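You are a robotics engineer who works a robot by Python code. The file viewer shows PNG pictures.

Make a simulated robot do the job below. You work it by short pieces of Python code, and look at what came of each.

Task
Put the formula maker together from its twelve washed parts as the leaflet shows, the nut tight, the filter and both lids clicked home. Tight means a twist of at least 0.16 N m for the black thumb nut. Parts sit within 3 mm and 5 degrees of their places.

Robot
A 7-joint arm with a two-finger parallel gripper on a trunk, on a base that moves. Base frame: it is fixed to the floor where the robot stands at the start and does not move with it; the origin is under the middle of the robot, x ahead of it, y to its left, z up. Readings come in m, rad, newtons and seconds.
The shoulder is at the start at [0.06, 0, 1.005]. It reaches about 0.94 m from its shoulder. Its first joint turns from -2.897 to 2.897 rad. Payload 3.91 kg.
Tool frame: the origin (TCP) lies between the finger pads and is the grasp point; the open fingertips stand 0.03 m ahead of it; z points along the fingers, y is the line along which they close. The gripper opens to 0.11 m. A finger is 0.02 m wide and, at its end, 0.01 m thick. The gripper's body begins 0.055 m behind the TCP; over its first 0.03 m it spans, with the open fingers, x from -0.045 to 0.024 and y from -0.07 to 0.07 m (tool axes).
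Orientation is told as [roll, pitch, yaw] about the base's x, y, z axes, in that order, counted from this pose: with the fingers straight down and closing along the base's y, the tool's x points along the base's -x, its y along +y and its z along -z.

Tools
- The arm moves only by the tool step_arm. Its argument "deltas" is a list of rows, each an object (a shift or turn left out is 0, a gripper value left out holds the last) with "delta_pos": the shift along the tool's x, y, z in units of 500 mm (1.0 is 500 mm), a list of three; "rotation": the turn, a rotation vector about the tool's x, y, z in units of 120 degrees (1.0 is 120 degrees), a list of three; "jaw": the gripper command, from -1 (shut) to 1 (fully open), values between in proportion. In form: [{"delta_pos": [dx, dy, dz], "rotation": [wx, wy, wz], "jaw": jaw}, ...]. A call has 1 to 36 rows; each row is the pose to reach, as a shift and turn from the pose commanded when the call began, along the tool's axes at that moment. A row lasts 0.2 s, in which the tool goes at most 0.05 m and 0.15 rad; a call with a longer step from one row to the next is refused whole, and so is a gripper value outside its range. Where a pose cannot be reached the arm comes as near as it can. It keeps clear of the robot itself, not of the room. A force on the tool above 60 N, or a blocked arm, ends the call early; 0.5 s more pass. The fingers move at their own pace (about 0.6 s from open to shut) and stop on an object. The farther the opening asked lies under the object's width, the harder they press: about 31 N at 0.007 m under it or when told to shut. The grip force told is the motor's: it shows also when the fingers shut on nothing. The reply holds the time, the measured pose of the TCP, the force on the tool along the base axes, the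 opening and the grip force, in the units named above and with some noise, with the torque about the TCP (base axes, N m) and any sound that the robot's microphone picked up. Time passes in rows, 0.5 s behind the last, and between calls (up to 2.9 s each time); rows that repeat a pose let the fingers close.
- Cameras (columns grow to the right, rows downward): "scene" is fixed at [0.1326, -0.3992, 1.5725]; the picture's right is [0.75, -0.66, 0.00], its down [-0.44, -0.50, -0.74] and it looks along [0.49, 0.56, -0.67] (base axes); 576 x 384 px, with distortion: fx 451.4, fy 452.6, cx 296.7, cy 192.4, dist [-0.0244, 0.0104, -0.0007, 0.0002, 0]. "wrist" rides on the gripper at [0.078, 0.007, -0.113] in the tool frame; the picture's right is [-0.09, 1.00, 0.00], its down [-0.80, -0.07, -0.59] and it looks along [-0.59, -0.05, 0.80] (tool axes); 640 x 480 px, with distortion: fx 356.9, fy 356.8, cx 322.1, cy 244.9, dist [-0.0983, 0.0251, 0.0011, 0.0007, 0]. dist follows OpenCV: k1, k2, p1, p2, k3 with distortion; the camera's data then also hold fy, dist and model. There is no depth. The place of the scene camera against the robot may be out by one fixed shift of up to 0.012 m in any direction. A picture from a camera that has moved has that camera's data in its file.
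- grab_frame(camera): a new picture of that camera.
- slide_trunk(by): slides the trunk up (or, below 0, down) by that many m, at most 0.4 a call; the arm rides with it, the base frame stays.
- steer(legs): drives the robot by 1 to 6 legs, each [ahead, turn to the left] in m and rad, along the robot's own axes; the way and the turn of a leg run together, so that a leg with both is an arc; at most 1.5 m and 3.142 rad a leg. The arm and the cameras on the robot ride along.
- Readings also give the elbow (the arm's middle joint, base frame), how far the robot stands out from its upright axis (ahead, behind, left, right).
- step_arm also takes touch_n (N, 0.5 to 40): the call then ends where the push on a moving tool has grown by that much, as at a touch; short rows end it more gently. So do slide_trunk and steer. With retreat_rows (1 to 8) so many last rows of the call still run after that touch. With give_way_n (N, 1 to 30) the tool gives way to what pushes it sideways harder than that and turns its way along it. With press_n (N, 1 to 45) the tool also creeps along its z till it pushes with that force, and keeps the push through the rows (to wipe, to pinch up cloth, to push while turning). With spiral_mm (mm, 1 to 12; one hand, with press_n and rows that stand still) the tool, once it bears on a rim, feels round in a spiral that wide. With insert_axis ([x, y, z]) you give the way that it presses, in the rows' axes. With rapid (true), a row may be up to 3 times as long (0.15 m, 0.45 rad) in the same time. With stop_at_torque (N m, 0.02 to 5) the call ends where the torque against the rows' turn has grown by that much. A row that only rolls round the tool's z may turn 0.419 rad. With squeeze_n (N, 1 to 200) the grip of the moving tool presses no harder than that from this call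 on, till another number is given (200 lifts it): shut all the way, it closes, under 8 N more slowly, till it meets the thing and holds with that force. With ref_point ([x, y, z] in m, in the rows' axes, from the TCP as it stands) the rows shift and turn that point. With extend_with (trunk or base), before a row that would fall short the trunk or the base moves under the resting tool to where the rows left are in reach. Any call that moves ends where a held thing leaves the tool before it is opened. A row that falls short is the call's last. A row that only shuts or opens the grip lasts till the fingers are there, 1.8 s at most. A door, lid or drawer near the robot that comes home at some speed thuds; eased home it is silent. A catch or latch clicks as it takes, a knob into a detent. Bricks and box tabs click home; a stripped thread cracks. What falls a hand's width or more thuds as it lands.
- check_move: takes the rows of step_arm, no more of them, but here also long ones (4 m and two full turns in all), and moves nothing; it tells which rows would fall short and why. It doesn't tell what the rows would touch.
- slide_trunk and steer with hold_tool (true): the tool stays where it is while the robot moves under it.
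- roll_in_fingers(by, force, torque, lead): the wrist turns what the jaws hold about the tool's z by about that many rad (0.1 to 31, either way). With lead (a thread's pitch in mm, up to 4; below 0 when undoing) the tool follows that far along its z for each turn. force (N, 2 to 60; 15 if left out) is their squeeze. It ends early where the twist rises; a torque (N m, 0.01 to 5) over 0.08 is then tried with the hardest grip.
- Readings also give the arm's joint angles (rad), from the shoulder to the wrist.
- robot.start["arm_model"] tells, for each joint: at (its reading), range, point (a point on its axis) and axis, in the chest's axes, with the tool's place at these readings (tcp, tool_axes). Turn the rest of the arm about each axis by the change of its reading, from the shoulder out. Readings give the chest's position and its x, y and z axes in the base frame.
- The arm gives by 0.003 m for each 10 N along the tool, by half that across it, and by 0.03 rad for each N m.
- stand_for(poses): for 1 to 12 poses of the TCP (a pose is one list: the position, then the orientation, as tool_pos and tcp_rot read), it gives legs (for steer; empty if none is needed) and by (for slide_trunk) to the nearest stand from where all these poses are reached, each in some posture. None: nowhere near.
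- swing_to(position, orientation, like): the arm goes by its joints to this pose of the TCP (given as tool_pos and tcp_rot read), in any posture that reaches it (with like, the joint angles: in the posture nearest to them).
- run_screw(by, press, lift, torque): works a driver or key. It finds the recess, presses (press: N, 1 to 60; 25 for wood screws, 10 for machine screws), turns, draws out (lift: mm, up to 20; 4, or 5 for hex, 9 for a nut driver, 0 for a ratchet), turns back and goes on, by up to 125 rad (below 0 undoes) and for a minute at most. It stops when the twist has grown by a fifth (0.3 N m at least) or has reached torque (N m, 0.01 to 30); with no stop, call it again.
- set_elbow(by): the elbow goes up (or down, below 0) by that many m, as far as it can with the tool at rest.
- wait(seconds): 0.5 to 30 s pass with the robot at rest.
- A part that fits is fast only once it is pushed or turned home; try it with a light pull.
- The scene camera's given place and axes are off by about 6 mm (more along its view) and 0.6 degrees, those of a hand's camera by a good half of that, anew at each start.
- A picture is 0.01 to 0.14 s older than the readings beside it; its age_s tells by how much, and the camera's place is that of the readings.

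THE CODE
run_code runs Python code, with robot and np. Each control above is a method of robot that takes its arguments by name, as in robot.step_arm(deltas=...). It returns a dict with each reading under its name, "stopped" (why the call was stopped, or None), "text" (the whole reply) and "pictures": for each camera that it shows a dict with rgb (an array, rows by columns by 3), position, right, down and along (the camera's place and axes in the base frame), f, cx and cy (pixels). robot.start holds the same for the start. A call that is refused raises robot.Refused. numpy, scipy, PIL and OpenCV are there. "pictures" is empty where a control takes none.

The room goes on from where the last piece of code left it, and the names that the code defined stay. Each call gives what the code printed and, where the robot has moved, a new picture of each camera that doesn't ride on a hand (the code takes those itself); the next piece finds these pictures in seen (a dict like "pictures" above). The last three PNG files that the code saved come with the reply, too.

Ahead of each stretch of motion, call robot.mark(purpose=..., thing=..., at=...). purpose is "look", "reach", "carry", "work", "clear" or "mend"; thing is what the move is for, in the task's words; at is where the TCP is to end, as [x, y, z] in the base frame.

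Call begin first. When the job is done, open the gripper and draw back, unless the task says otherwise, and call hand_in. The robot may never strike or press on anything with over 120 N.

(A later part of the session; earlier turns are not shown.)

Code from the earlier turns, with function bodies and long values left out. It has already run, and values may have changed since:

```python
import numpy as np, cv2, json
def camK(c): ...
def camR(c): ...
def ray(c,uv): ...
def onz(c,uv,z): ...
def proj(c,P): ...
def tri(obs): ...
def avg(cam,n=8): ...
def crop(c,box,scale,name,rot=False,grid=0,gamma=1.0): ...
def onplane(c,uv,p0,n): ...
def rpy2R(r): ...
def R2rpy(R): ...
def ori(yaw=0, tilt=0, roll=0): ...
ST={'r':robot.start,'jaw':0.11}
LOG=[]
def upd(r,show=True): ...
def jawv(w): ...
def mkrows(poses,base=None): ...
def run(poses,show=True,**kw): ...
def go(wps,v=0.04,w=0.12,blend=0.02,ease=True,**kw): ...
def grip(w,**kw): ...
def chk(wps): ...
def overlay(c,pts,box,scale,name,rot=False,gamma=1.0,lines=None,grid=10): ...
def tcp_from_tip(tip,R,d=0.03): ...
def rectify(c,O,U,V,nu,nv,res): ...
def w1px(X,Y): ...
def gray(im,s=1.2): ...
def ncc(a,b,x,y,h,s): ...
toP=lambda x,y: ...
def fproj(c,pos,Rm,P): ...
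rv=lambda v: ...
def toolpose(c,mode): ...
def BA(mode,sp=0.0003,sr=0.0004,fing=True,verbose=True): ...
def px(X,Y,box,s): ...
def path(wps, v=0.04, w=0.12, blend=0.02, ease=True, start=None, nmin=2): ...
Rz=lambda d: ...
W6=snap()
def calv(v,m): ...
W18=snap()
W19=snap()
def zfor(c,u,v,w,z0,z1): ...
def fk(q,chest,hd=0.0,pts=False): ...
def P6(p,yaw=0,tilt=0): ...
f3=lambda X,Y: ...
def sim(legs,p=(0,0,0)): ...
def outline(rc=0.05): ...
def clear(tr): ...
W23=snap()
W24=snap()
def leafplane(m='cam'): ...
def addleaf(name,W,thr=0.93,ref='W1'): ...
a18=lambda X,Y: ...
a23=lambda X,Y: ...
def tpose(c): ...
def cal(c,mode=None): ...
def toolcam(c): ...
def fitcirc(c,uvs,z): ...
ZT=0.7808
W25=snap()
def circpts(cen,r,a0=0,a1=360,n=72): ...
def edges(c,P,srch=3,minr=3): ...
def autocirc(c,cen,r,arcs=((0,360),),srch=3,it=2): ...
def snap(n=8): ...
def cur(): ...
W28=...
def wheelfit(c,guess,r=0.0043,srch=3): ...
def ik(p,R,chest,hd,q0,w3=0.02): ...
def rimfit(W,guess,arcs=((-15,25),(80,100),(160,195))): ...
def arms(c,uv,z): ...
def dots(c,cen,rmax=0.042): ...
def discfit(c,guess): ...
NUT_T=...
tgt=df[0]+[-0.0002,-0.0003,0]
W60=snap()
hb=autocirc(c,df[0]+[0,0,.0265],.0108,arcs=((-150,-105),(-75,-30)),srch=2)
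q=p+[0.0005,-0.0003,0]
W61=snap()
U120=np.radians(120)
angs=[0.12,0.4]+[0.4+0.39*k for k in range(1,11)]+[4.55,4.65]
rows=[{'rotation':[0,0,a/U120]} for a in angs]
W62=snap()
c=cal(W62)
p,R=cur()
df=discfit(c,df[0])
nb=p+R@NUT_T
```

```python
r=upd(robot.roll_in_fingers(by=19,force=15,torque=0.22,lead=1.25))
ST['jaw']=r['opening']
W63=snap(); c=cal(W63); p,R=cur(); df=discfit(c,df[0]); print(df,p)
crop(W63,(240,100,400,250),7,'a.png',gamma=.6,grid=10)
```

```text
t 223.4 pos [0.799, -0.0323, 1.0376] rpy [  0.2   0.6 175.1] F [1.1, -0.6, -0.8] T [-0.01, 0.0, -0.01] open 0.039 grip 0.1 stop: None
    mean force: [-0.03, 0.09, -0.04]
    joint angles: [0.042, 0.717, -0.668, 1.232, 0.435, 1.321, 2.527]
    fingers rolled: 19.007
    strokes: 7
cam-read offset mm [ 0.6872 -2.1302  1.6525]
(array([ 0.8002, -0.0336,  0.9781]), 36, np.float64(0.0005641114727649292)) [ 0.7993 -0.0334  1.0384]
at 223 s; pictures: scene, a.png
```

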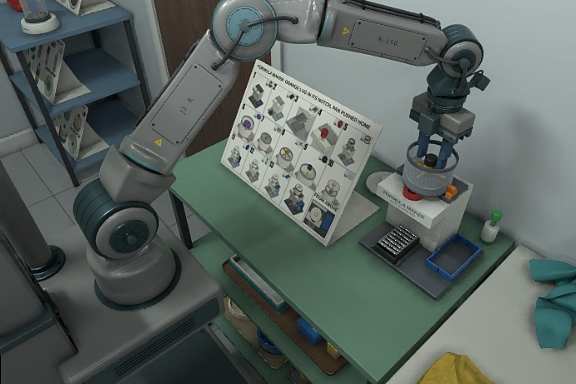

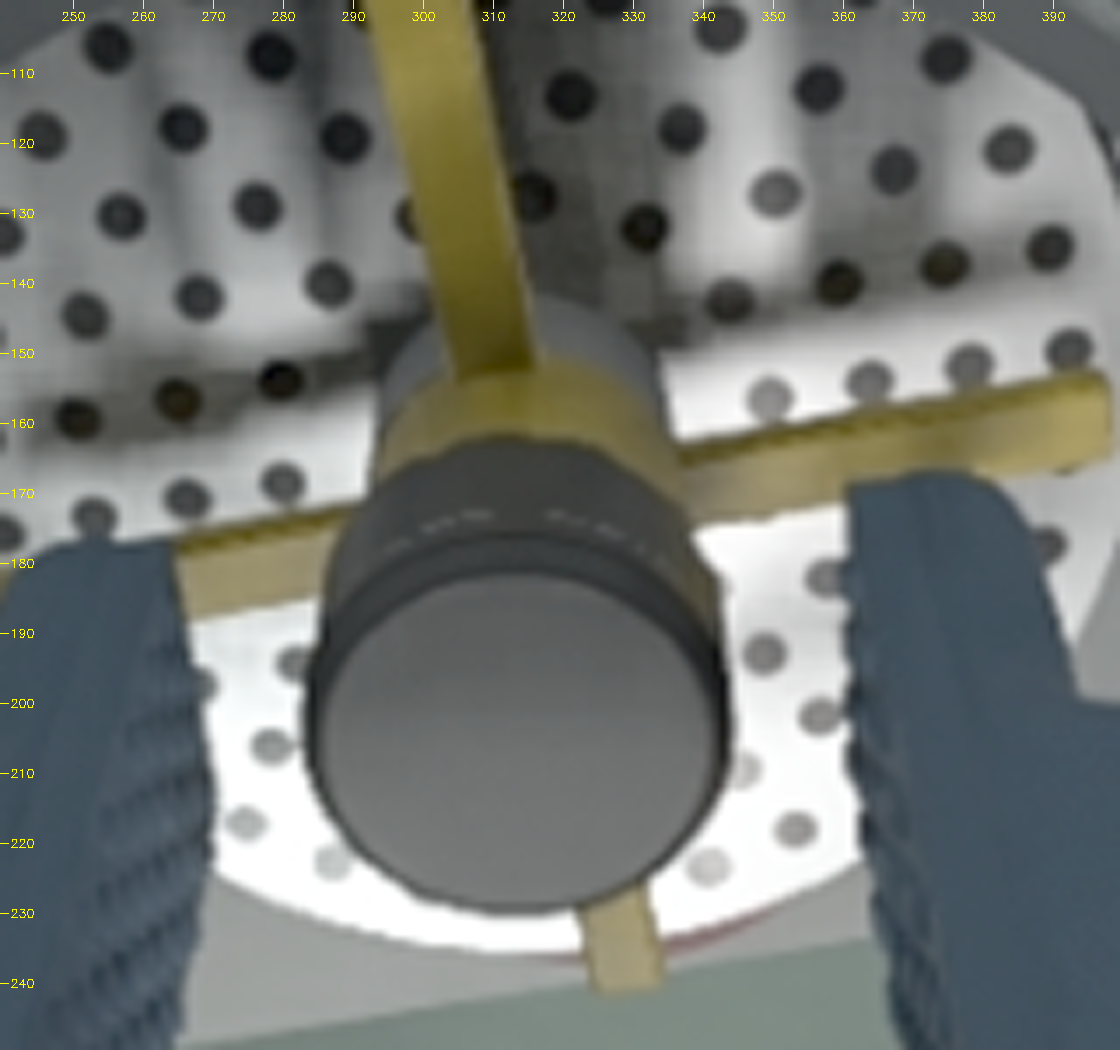

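```python
def nutz(W):
    c=cal(W); df=discfit(c,np.array([.8002,-.034,.9775]))[0]; p,R=tpose(W)
    g=p+R@np.array([0.0003,0,0.018]); o=autocirc(c,g,.0113,srch=4); E=o[3]
    zs=np.linspace(g[2]-.006,g[2]+.006,121); F=[fitcirc(c,E,z) for z in zs]
    i=np.argmin([np.linalg.norm(f[0][:2]-df[:2]-[-.0002,-.0003]) for f in F]); return 'top above disc %.2f r %.2f off %s'%((zs[i]-df[2])*1000,F[i][1]*1000,(F[i][0]-df)[:2]*1000)
for W in (W61,W62,W63): print(nutz(W))
print(LOG[-1]['text'])
```

```text
top above disc 51.23 r 11.82 off [ 0.2378 -0.3416]
top above disc 47.67 r 11.36 off [-0.1894 -0.104 ]
top above disc 45.04 r 11.42 off [-0.1553 -0.016 ]
t: 223.4
tool_pos: [0.799, -0.0323, 1.0376]
tcp_rot: [0.004, 0.011, 3.056]
ft_force: [1.1, -0.6, -0.8]
mean force: [-0.03, 0.09, -0.04]
ft_torque: [-0.01, 0.0, -0.01]
opening: 0.039
grasp_force: 0.1
joint angles: [0.042, 0.717, -0.668, 1.232, 0.435, 1.321, 2.527]
elbow: [0.5211, 0.1803, 1.2928]
trunk travel left (down, up): [-0.471, 0.139]
robot x, y, heading: [0.1915, 0.2162, -0.011]
stands out: [0.714, 0.25, 0.258, 0.302]
chest position: [0.191, 0.2171, 1.0252]
chest axes: [[0.9999, -0.0111, -0.0001], [0.0111, 0.9999, 0.0], [0.0001, 0.0, 1.0]]
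fingers rolled: 19.007
strokes: 7
at 223 s; pictures: none, as the robot has not moved
```

```python
r=upd(robot.roll_in_fingers(by=16,force=15,torque=0.22,lead=1.0))
ST['jaw']=r['opening']
W64=snap(); print(nutz(W64))
crop(W64,(240,100,400,250),7,'a.png',gamma=.6,grid=10)
```

```text
t 245.1 pos [0.7994, -0.0325, 1.0371] rpy [  0.5  -0.3 -98. ] F [-0.8, -0.3, -0.9] T [-0.01, 0.0, -0.03] open 0.04 grip 0.1 stop: the twist at the wrist rose to the torque asked for
    mean force: [-0.18, -0.15, -0.2]
    joint angles: [0.211, 0.66, -0.353, 1.23, 0.222, 1.278, 1.143]
    fingers rolled: 2.304
    strokes: 3
    stopped: the twist at the wrist rose to the torque asked for
cam-read offset mm [-0.1491 -0.8806  0.0838]
top above disc 41.12 r 13.06 off [-0.3549 -0.2696]
at 245 s; pictures: scene, a.png
```

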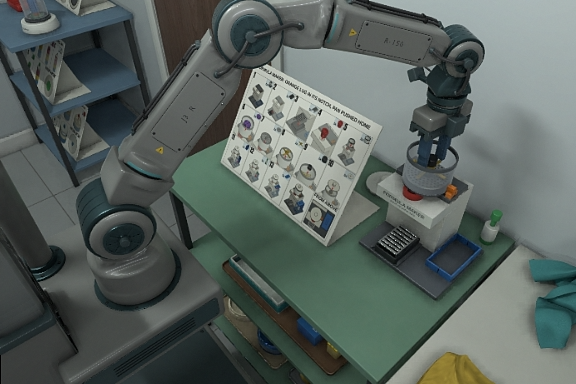

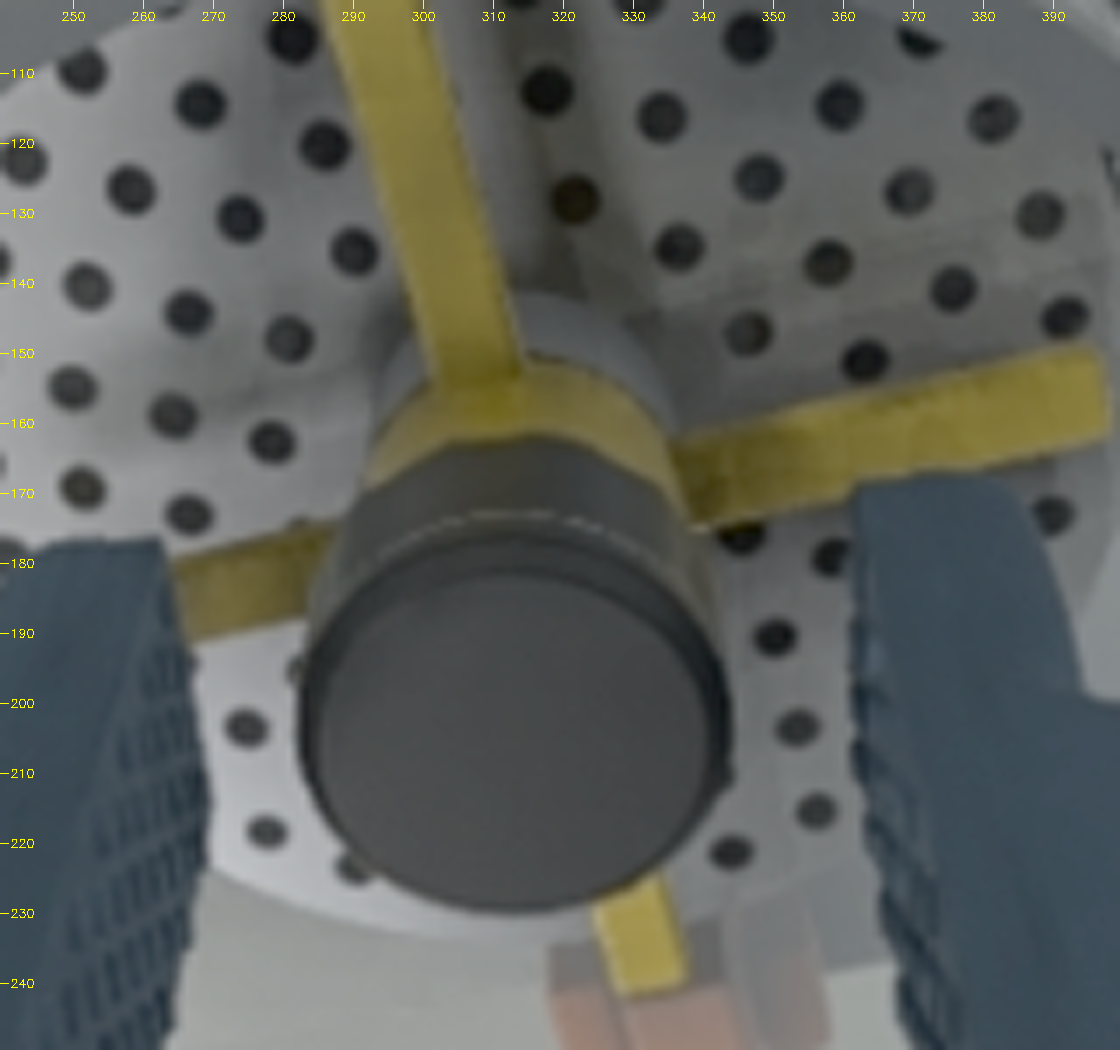

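```python
c19,c28,c6=cal(W19),cal(W28),cal(W6)
kt,e=tri([(c19,f3(1098,150)),(c28,px(1712,562,(140,40),5))]); print('knob top',kt,e)
print('knob r',autocirc(c28,kt,.012,arcs=((-80,80),),srch=3)[:3])
for z in (.786,.789,.792): print(z,fitcirc(c19,[f3(*u) for u in [(1191,118),(1160,50),(1150,195),(1085,218),(1020,192),(1178,165)]],z),fitcirc(c6,[f3(*u) for u in [(1640,772),(1550,731),(1450,740),(1600,815),(1620,745)]],z))
print('back edge',[onz(c19,f3(*u),ZT) for u in [(1485,503),(1240,358),(1010,232),(700,80)]])
c18=cal(W18); print([onz(c18,px(*u,(0,0),2),ZT) for u in [(196,72),(380,160),(720,300),(850,362)]])
# tank, from two views
tk=[tri([(c18,px(*u,(0,0),2)),(c19,px(*v,(390,40),9))]) for u,v in [((886,249),(295,162)),((841,298),(127,385)),((866,392),(218,725)),((928,356),(412,497))]]
for t in tk: print('tank',t)
print('tank top',[onz(c19,px(*v,(390,40),9),tk[2][0][2]) for v in [(218,725),(412,497),(865,708),(655,903)]])
crop(W18,(405,110,505,220),10,'a.png',gamma=.7,grid=10)
crop(W6,(440,90,640,320),5,'b.png',gamma=.7,grid=10)
```

```text
knob top [0.8922 0.1273 0.8059] [0.0, 0.0]
knob r (array([0.8925, 0.1284, 0.8059]), np.float64(0.013692588747894523), np.float64(0.00022121675159695106))
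0.786 (array([0.8933, 0.1282, 0.786 ]), np.float64(0.051663298785168496), np.float64(0.000297606344901522)) (array([0.9048, 0.1221, 0.786 ]), np.float64(0.06262640817619476), np.float64(0.0001895302543187382))
0.789 (array([0.8922, 0.1268, 0.789 ]), np.float64(0.05137883080758811), np.float64(0.0002959676675999136)) (array([0.8969, 0.1186, 0.789 ]), np.float64(0.06116017299383144), np.float64(0.00018509289418425836))
0.792 (array([0.891 , 0.1254, 0.792 ]), np.float64(0.05109436283002243), np.float64(0.00029432899029827584)) (array([0.8889, 0.1151, 0.792 ]), np.float64(0.05969393781147425), np.float64(0.0001806555340498421))
back edge [array([0.9587, 0.584 , 0.7808]), array([0.9641, 0.3112, 0.7808]), array([0.9698, 0.1286, 0.7808]), array([ 0.9798, -0.0573,  0.7808])]
[array([ 0.9765, -0.2   ,  0.7808]), array([ 0.9812, -0.0949,  0.7808]), array([0.968 , 0.1609, 0.7808]), array([0.9659, 0.3042, 0.7808])]
tank (array([0.8579, 0.2212, 0.7911]), [0.7, 0.7])
tank (array([0.9083, 0.2278, 0.7933]), [0.2, 0.2])
tank (array([0.921 , 0.248 , 0.8653]), [0.2, 0.2])
tank (array([0.8526, 0.2166, 0.8952]), [1.3, 1.3])
tank top [array([0.9212, 0.2479, 0.8653]), array([0.8658, 0.2392, 0.8653]), array([0.8493, 0.3492, 0.8653]), array([0.9045, 0.3567, 0.8653])]
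at 245 s; pictures: a.png, b.png
```

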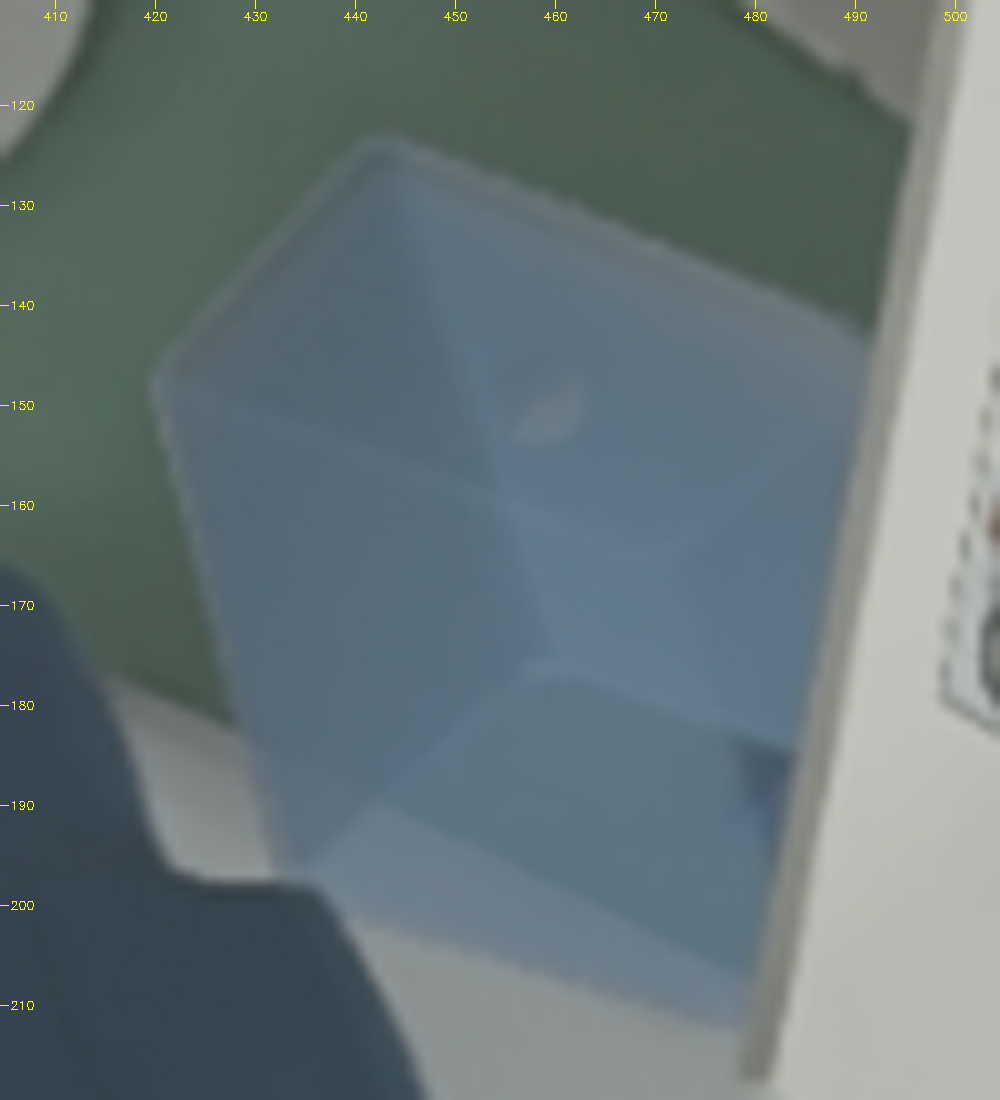

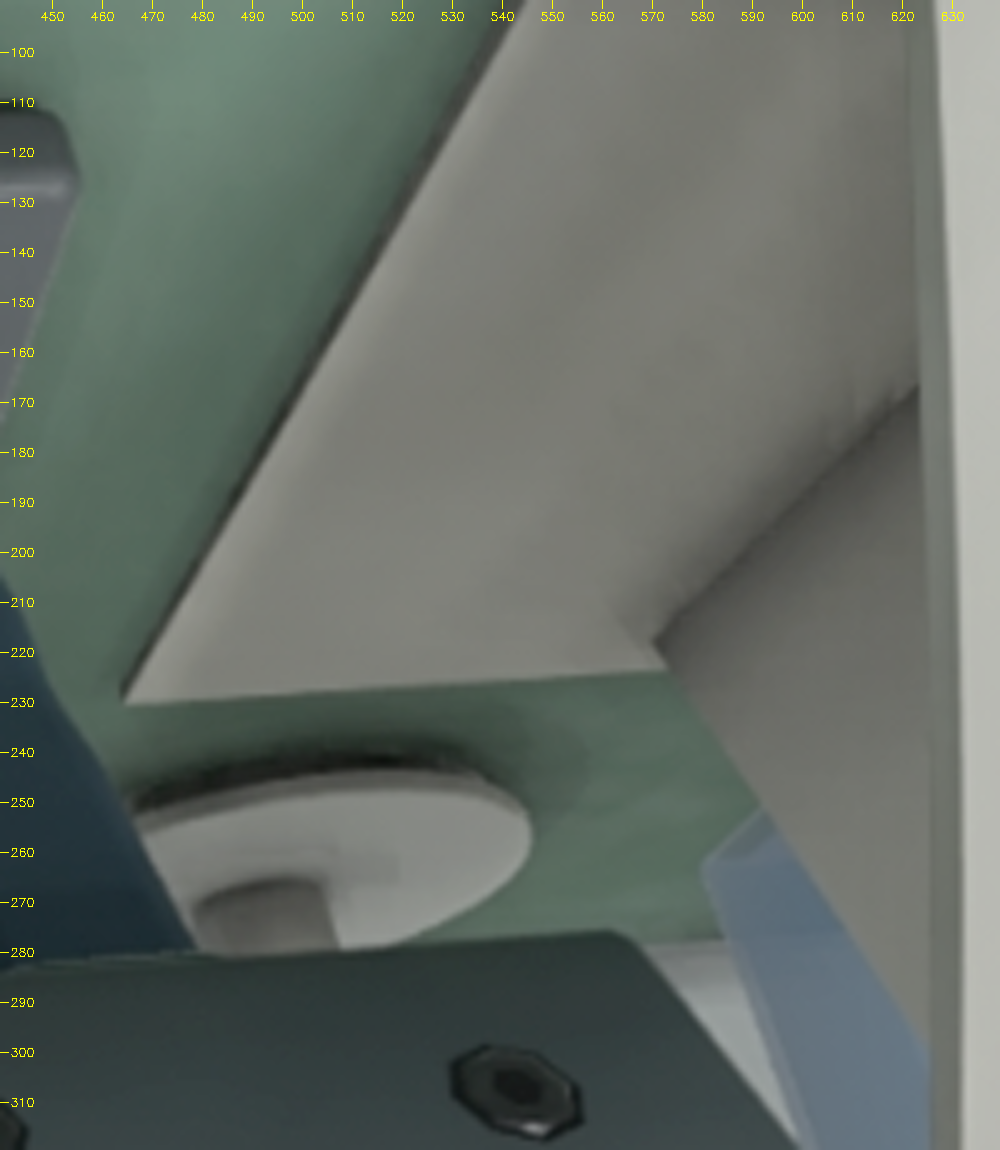

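```python
S8=avg('scene',12)
crop(S8,(0,0,576,384),2,'a.png')
crop(W18,(0,0,640,480),2,'b.png',grid=40)
crop(W19,(0,0,640,480),2,'c.png',grid=40)
for k in range(0,65):
    w=globals().get('W%d'%k)
    if w is not None:
        c=cal(w); print(k,np.round(c['position'],3),np.round(c['along'],2))
```

```text
0 [0.366 0.07  1.267] [ 0.6  -0.05 -0.8 ]
1 [0.391 0.202 1.119] [ 0.91  0.08 -0.41]
2 [0.409 0.139 0.951] [ 0.83  0.21 -0.52]
3 [0.406 0.139 0.88 ] [ 0.87  0.24 -0.44]
4 [0.376 0.117 0.881] [ 0.86  0.26 -0.44]
5 [0.376 0.117 0.881] [ 0.86  0.27 -0.44]
6 [ 0.565 -0.026  0.914] [ 0.9  -0.03 -0.44]
7 [ 0.573 -0.029  0.896] [ 0.9  -0.04 -0.44]
8 [ 0.576 -0.028  0.895] [ 0.9  -0.04 -0.44]
9 [ 0.59  -0.028  0.897] [ 0.9  -0.04 -0.44]
10 [ 0.592 -0.03   0.896] [ 0.9  -0.04 -0.44]
11 [0.412 0.073 0.921] [ 0.92  0.05 -0.39]
12 [0.415 0.07  0.882] [ 0.91  0.06 -0.4 ]
13 [0.415 0.069 0.881] [ 0.91  0.07 -0.4 ]
14 [ 0.58  -0.033  0.92 ] [ 0.92 -0.02 -0.4 ]
15 [ 0.589 -0.031  0.913] [ 0.92 -0.02 -0.39]
16 [ 0.585 -0.033  0.902] [ 0.92 -0.02 -0.39]
17 [ 0.586 -0.031  0.902] [ 0.92 -0.02 -0.39]
18 [ 0.678 -0.122  1.172] [ 0.71  0.5  -0.49]
19 [ 0.677 -0.122  1.331] [ 0.71  0.5  -0.49]
20 [ 0.574 -0.028  0.93 ] [ 0.78 -0.03 -0.62]
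21 [ 0.584 -0.03   0.928] [ 0.78 -0.03 -0.62]
22 [0.406 0.06  1.272] [ 0.43 -0.05 -0.9 ]
23 [0.598 0.273 1.273] [ 0.43 -0.06 -0.9 ]
24 [0.656 0.57  1.229] [ 0.6  -0.05 -0.8 ]
25 [0.763 0.665 0.981] [-0.05 -0.79 -0.62]
26 [0.762 0.648 0.924] [-0.05 -0.79 -0.62]
27 [0.762 0.648 0.924] [-0.05 -0.79 -0.62]
28 [ 0.658 -0.026  1.097] [ 0.78 -0.05 -0.62]
29 [ 0.655 -0.025  1.061] [ 0.78 -0.05 -0.62]
30 [ 0.654 -0.026  1.064] [ 0.79 -0.05 -0.62]
31 [0.568 0.028 1.011] [ 0.18 -0.56 -0.81]
32 [0.567 0.029 0.968] [ 0.17 -0.58 -0.8 ]
33 [0.567 0.029 0.968] [ 0.17 -0.58 -0.8 ]
34 [ 0.792 -0.108  1.211] [ 0.03  0.6  -0.8 ]
35 [ 0.794 -0.107  1.195] [ 0.03  0.59 -0.8 ]
36 [ 0.793 -0.108  1.165] [ 0.03  0.6  -0.8 ]
37 [ 0.792 -0.108  1.145] [ 0.03  0.59 -0.8 ]
38 [ 0.55  -0.23   0.961] [ 0.06  0.6  -0.8 ]
39 [ 0.551 -0.229  0.923] [ 0.05  0.59 -0.8 ]
40 [ 0.551 -0.229  0.922] [ 0.05  0.59 -0.8 ]
41 [ 0.792 -0.108  1.162] [ 0.03  0.59 -0.8 ]
42 [ 0.793 -0.107  1.104] [ 0.03  0.59 -0.8 ]
43 [0.549 0.212 0.963] [ 0.03  0.6  -0.8 ]
44 [0.55  0.212 0.926] [ 0.03  0.6  -0.8 ]
45 [0.552 0.214 0.926] [ 0.03  0.59 -0.8 ]
46 [ 0.791 -0.111  1.173] [ 0.03  0.59 -0.8 ]
47 [ 0.794 -0.107  1.157] [ 0.03  0.59 -0.8 ]
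48 [ 0.794 -0.108  1.118] [ 0.03  0.59 -0.8 ]
49 [0.554 0.343 0.964] [-0.09  0.59 -0.8 ]
50 [0.552 0.343 0.924] [-0.09  0.59 -0.8 ]
51 [0.553 0.343 0.924] [-0.09  0.59 -0.8 ]
52 [ 0.794 -0.103  1.166] [ 0.04  0.6  -0.8 ]
53 [ 0.791 -0.107  1.164] [ 0.04  0.6  -0.8 ]
54 [ 0.791 -0.106  1.131] [ 0.04  0.6  -0.8 ]
55 [ 0.791 -0.106  1.131] [ 0.04  0.6  -0.8 ]
56 [0.569 0.462 0.96 ] [ 0.03  0.59 -0.8 ]
57 [0.574 0.466 0.923] [ 0.03  0.6  -0.8 ]
58 [0.574 0.467 0.923] [ 0.03  0.6  -0.8 ]
59 [ 0.79  -0.11   1.165] [ 0.03  0.6  -0.8 ]
60 [ 0.793 -0.108  1.162] [ 0.03  0.6  -0.8 ]
61 [ 0.793 -0.108  1.155] [ 0.03  0.6  -0.8 ]
62 [ 0.873 -0.037  1.15 ] [-0.6  0.  -0.8]
63 [ 0.871 -0.048  1.148] [-0.58  0.09 -0.81]
64 [0.818 0.04  1.146] [-0.12 -0.59 -0.8 ]
at 245 s; pictures: a.png, b.png, c.png
```

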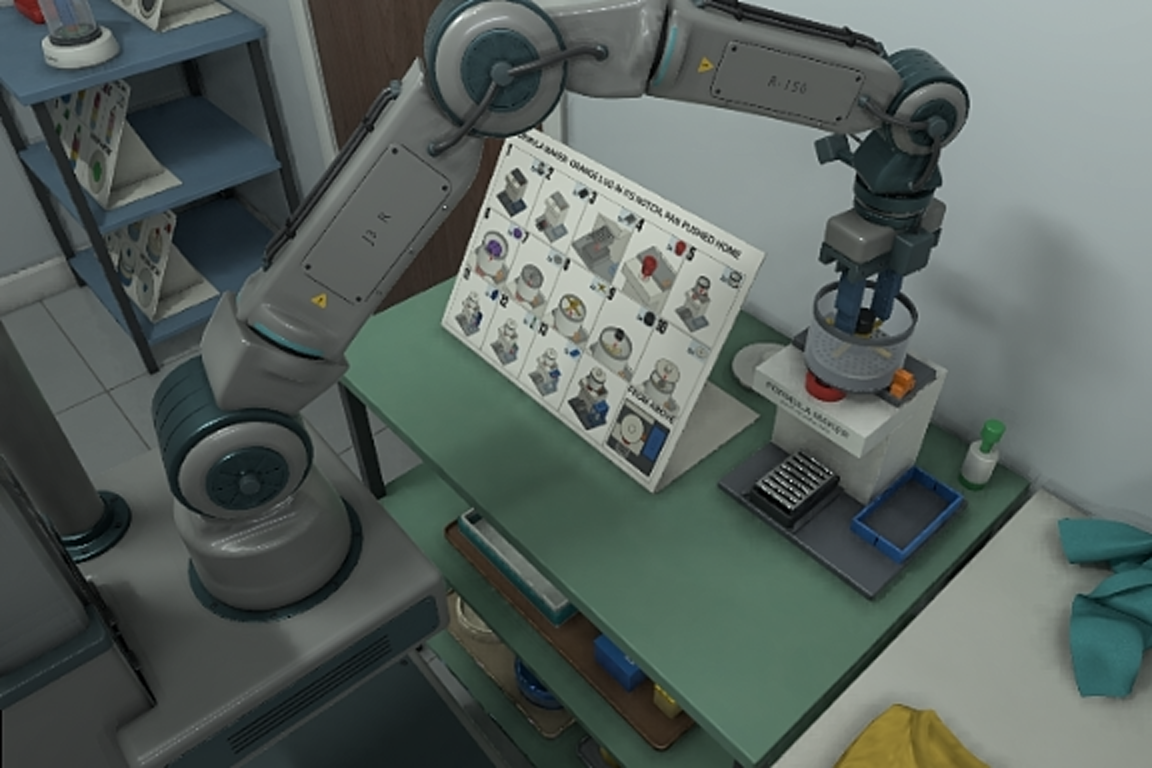

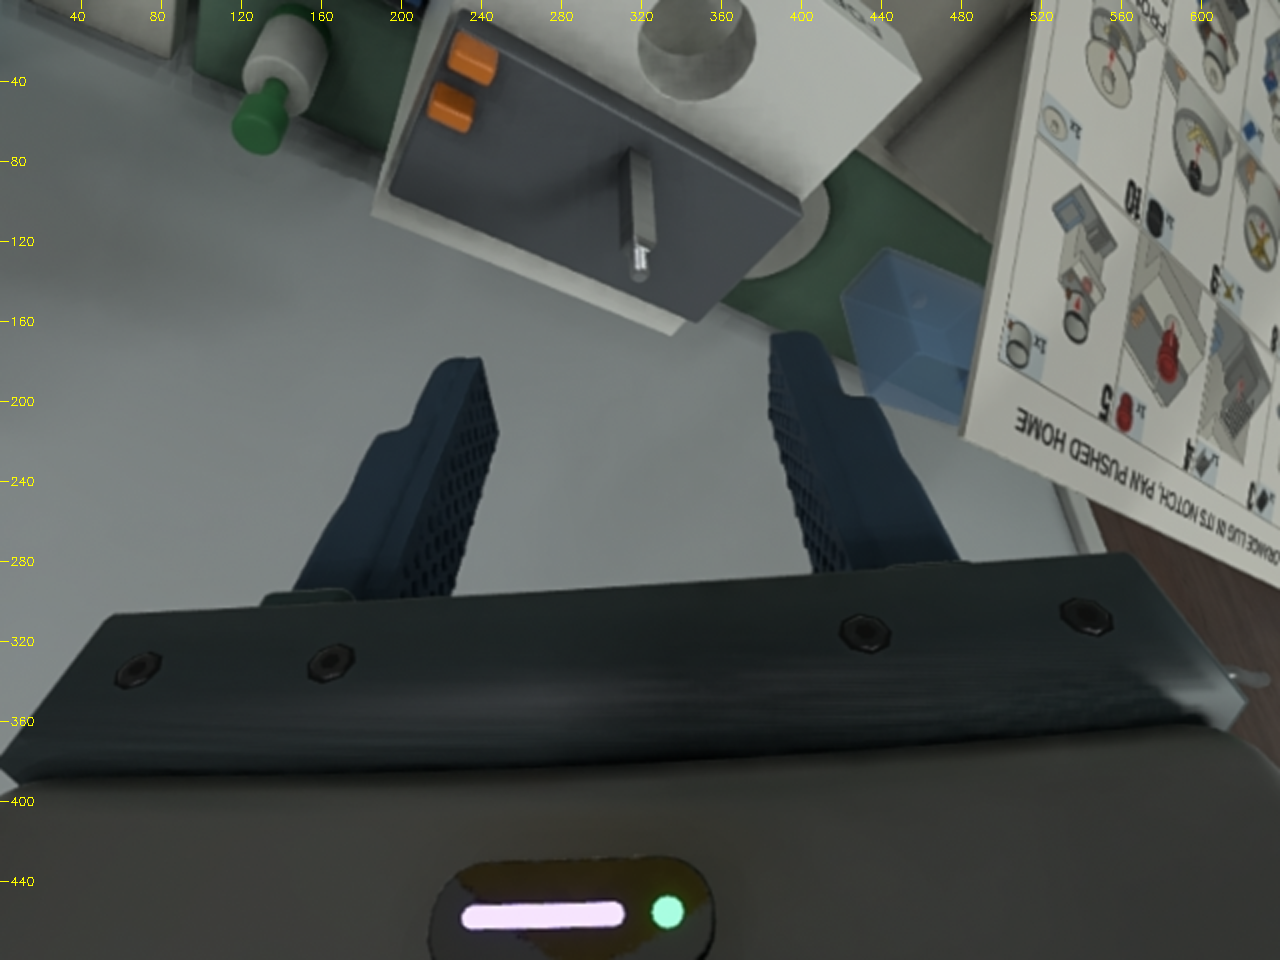

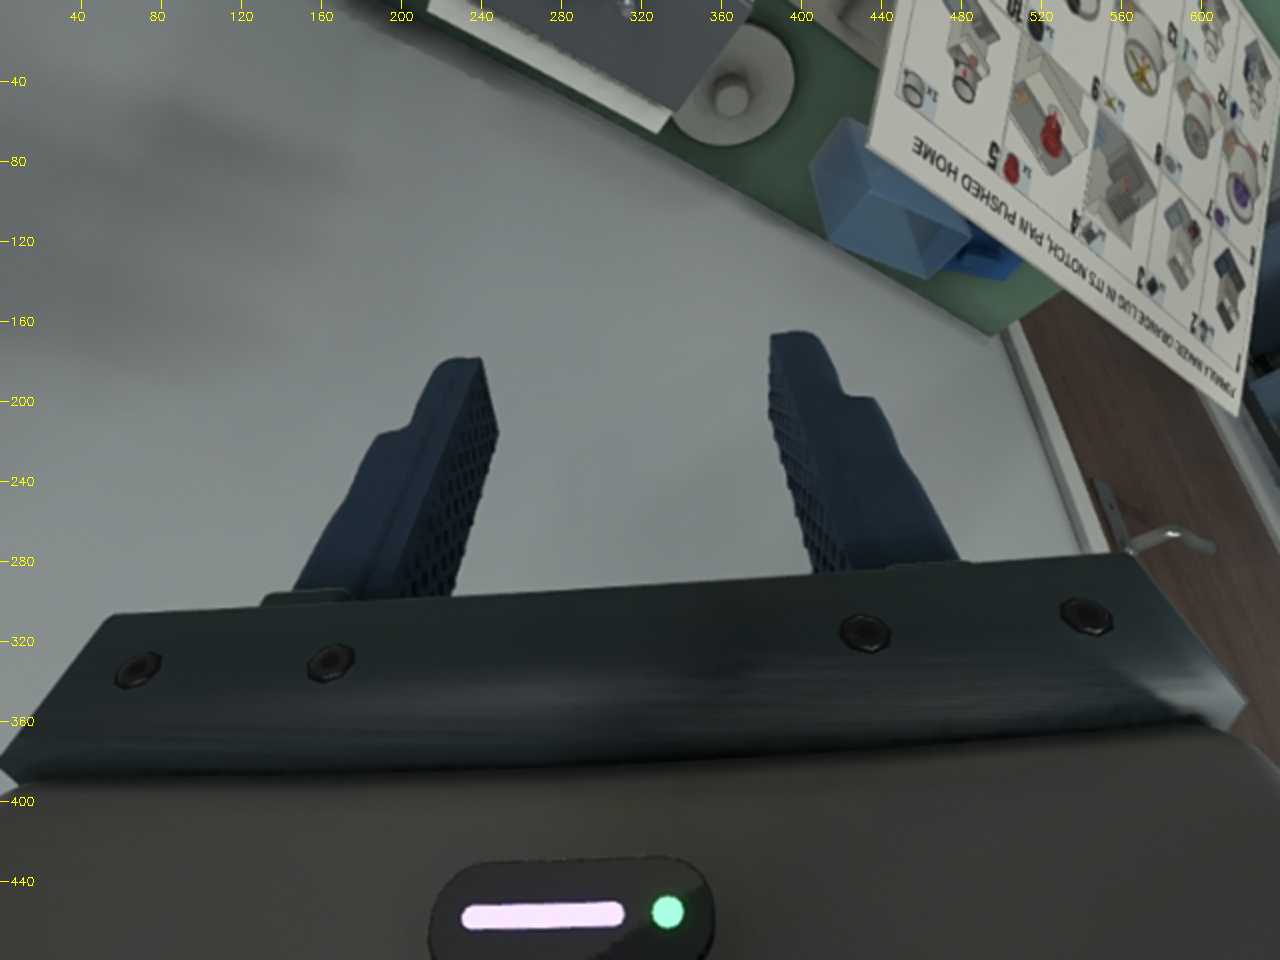

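```python
crop(W23,(0,0,640,330),2,'a.png',grid=40,rot=True)
crop(W24,(0,0,640,330),2,'b.png',grid=40)
crop(W25,(0,0,640,330),2,'c.png',grid=40)
print(robot.start['arm_model'])
```

```text
{'at': [-0.2796, -0.01082, -0.1199, 1.7551, -0.0014, 1.39731, 0.15987], 'range': [[-2.86234, 2.86234], [-1.46608, 2.05949], [-2.56563, 2.56563], [0.03491, 2.56563], [-2.86234, 2.86234], [-2.00713, 2.00713], [-3.00197, 3.00197]], 'point': [[0.06, -0.0001, -0.1599], [0.06, -0.0001, 0.0001], [0.0588, -0.0004, 0.1141], [0.0933, 0.0047, 0.3805], [0.2087, 0.0233, 0.3984], [0.4401, 0.0606, 0.3573], [0.4401, 0.0606, 0.2873]], 'axis': [[0.0, 0.0001, -1.0], [-0.2759, 0.9612, 0.0001], [-0.0105, -0.0031, 0.9999], [-0.159, 0.9873, 0.0014], [0.9724, 0.1568, -0.1726], [-0.1592, 0.9872, 0.0001], [0.0, 0.0001, -1.0]], 'slides': [False, False, False, False, False, False, False], 'tcp': [0.4401, 0.0606, 0.1523], 'tool_axes': [[-1.0, 0.0, 0.0], [0.0, 1.0, 0.0001], [0.0, 0.0001, -1.0]]}
at 245 s; pictures: a.png, b.png, c.png
```

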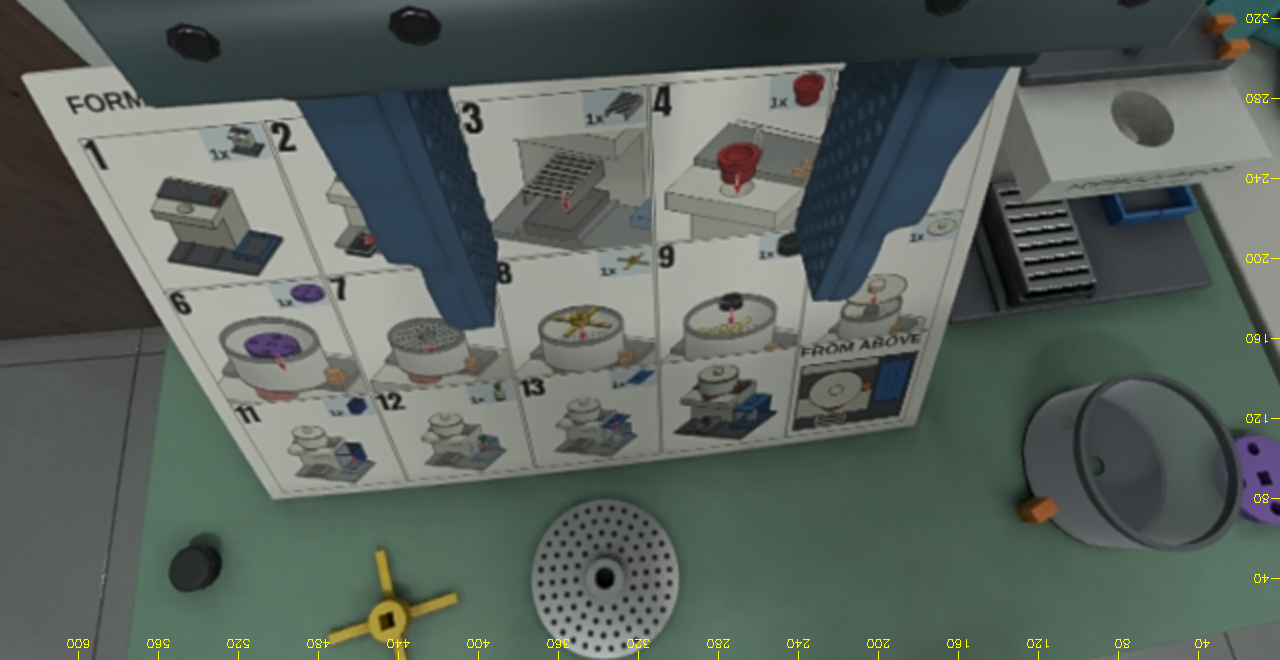

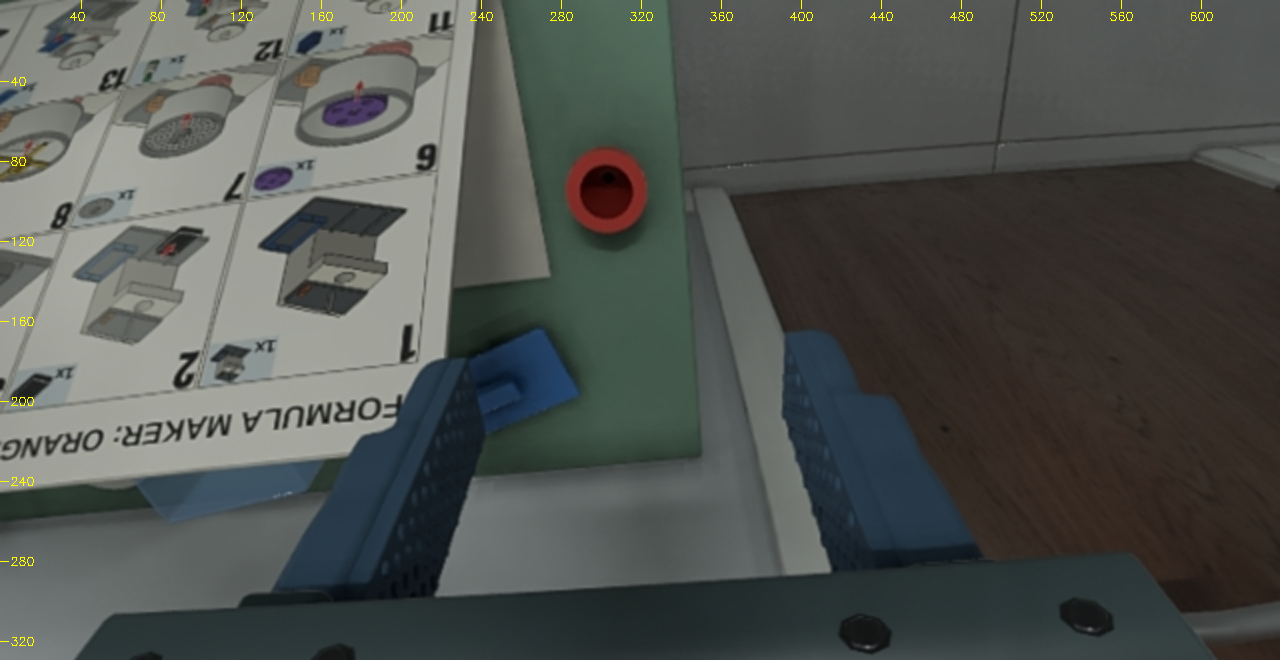

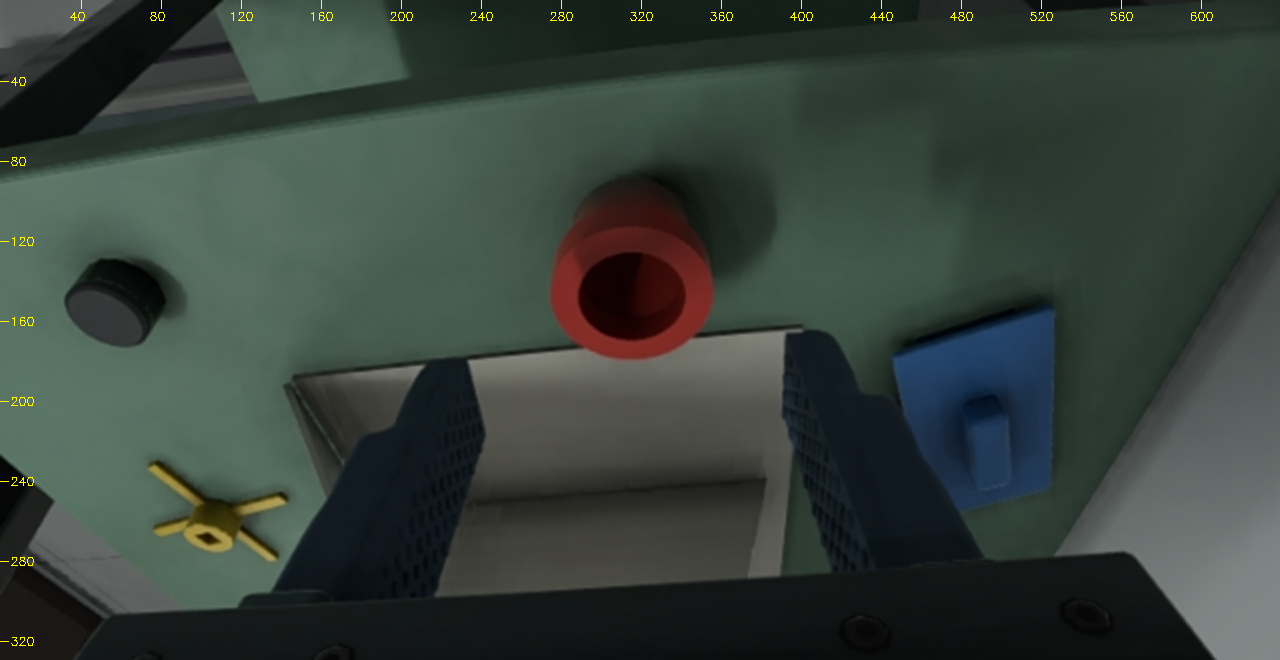

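```python
p,R=cur()
robot.mark(purpose='clear',thing='black thumb nut',at=[float(p[0]),float(p[1]),float(p[2]+0.135)])
r=upd(robot.slide_trunk(by=0.135))
print(r['text'])
W65=snap(); crop(W65,(0,0,640,330),2,'a.png',grid=40)
R0=ori(1.2,0,0)
chk([(np.array([0.902,0.128,1.10]),R0),(np.array([0.902,0.128,0.95]),R0),(np.array([0.892,0.128,0.82]),R0)])
```

```text
t 247.3 pos [0.801, -0.0343, 1.1723] rpy [  0.5  -0.3 -98. ] F [-0.4, -0.1, -0.2] T [0.0, -0.03, 0.0] open 0.04 grip 0.0 stop: None
    joint angles: [0.213, 0.66, -0.351, 1.23, 0.22, 1.278, 1.143]
t: 247.3
tool_pos: [0.801, -0.0343, 1.1723]
tcp_rot: [0.009, -0.005, -1.711]
ft_force: [-0.4, -0.1, -0.2]
ft_torque: [0.0, -0.03, 0.0]
opening: 0.04
grasp_force: 0.0
joint angles: [0.213, 0.66, -0.351, 1.23, 0.22, 1.278, 1.143]
elbow: [0.5024, 0.1448, 1.4389]
trunk travel left (down, up): [-0.606, 0.004]
robot x, y, heading: [0.1915, 0.2162, -0.011]
stands out: [0.671, 0.25, 0.258, 0.298]
chest position: [0.1886, 0.2175, 1.161]
chest axes: [[0.9999, -0.0111, -0.0001], [0.0111, 0.9999, 0.0], [0.0001, 0.0, 1.0]]
cam-read offset mm [-2.3759 -0.2319  0.6695]
every row is in reach
at 247 s; pictures: scene, a.png
```

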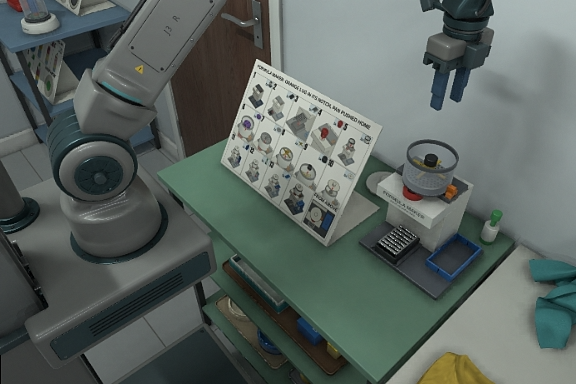

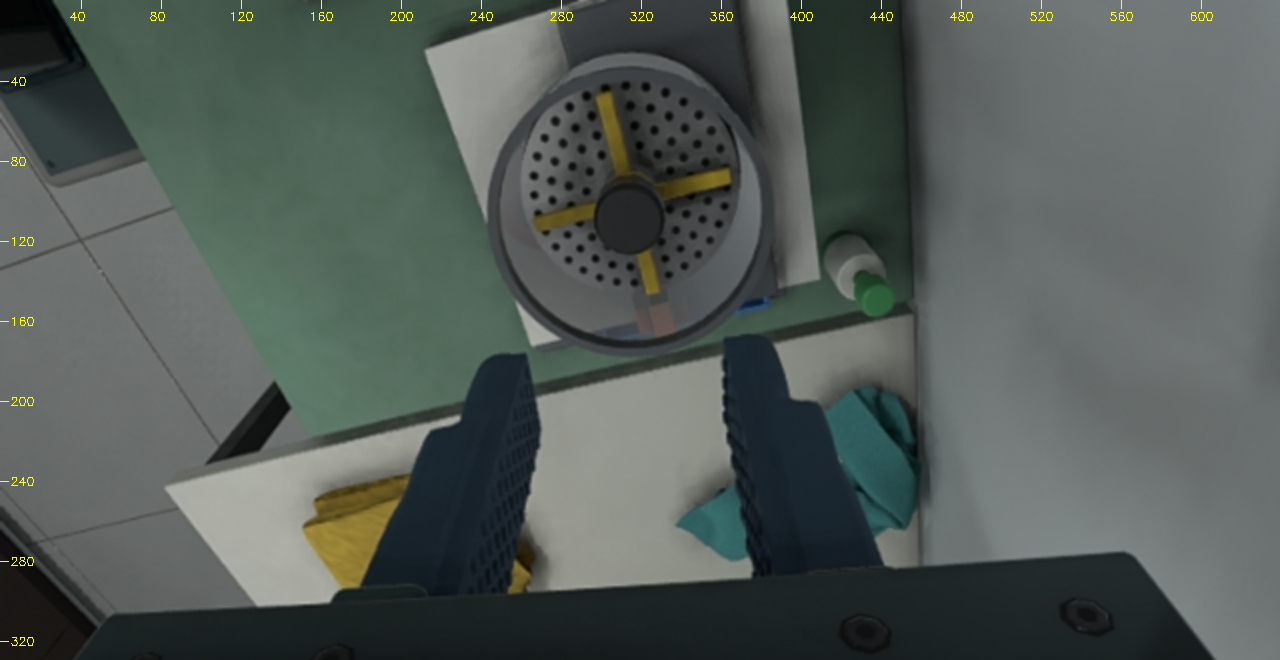

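```python
S9=avg('scene',10)
c=cal(S8); p=np.array([0.7994,-0.0325,1.0371]); R=ori(-98,0,0)
pts=[p+R@np.array(v) for v in [(0.078,0.007,-0.113),(0.106,0.007,-0.113),(0,0,-0.205),(0,0,-0.135),(0.024,0.07,-0.055),(0.024,-0.07,-0.055),(-0.045,0.07,-0.055),(-0.045,-0.07,-0.055)]]
overlay(c,pts,(380,0,520,200),6,'a.png',gamma=0.7)
crop(S9,(380,0,520,130),6,'b.png',gamma=0.7)
```

```text
at 247 s; pictures: a.png, b.png
```

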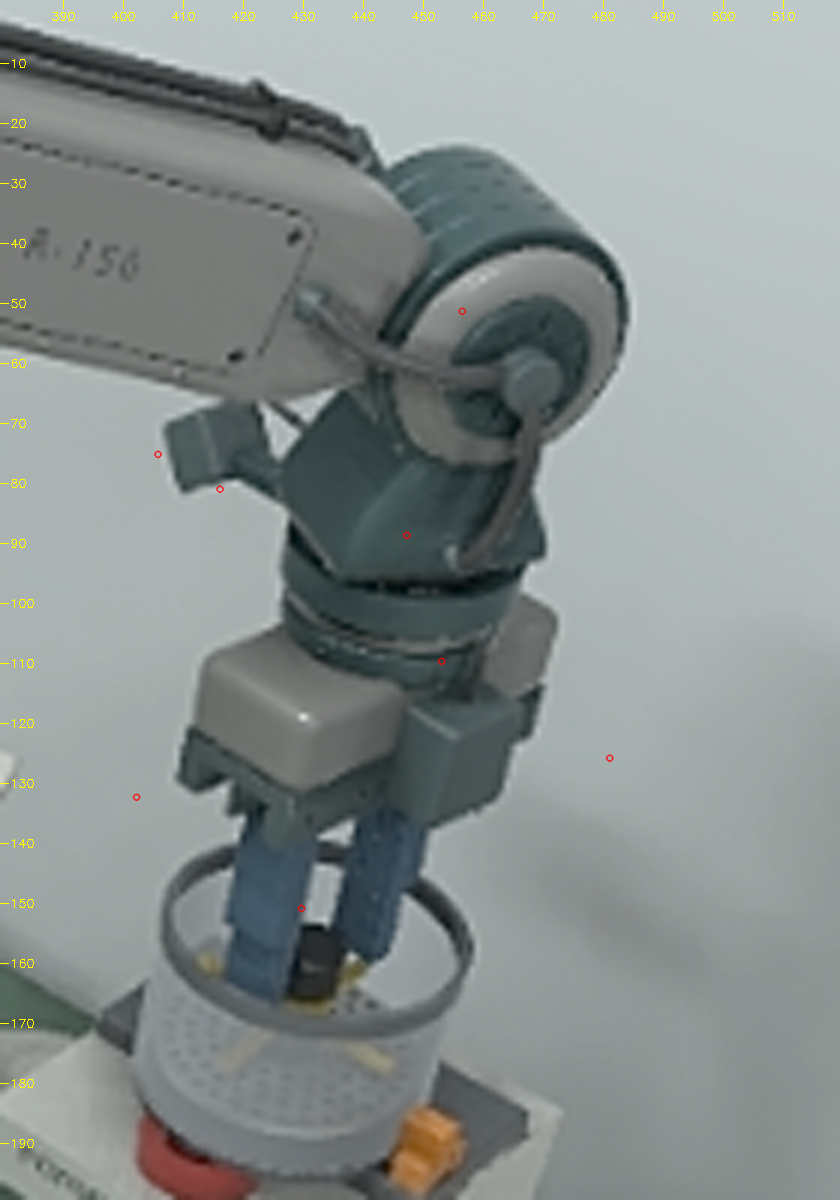

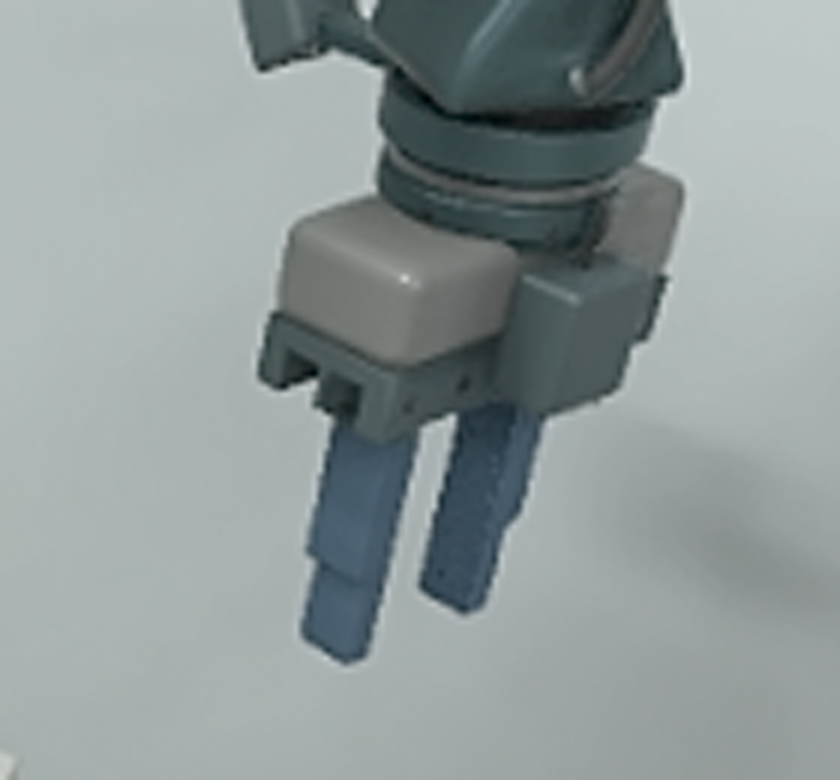

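```python
RL=ori(-40,0,0)
robot.mark(purpose='reach',thing='round lid',at=[0.892,0.128,0.822])
r=go([(np.array([0.886,0.122,1.07]),RL,0.048),(np.array([0.889,0.128,0.965]),RL,None)],v=0.04,w=0.14,blend=0.04)
W66=snap(); crop(W66,(0,0,640,330),2,'a.png',grid=40,gamma=0.8)
print(cur()[0], r['elbow'])
```

```text
t 250.3 pos [0.889, 0.1301, 0.9647] rpy [ -0.1  -0.2 -38.9] F [0.9, 0.1, 0.7] T [-0.01, -0.04, -0.02] open 0.0478 grip 0.1 stop: None
    joint angles: [0.077, 0.981, -0.086, 1.21, 0.086, 0.953, 0.494]
    joints allow a turn about the tool's z of: [2.967, -4.014]
cam-read offset mm [-0.9508 -0.2242  0.0647]
[0.8885 0.13   0.9647] [0.587, 0.1837, 1.3395]
at 250 s; pictures: scene, a.png
```

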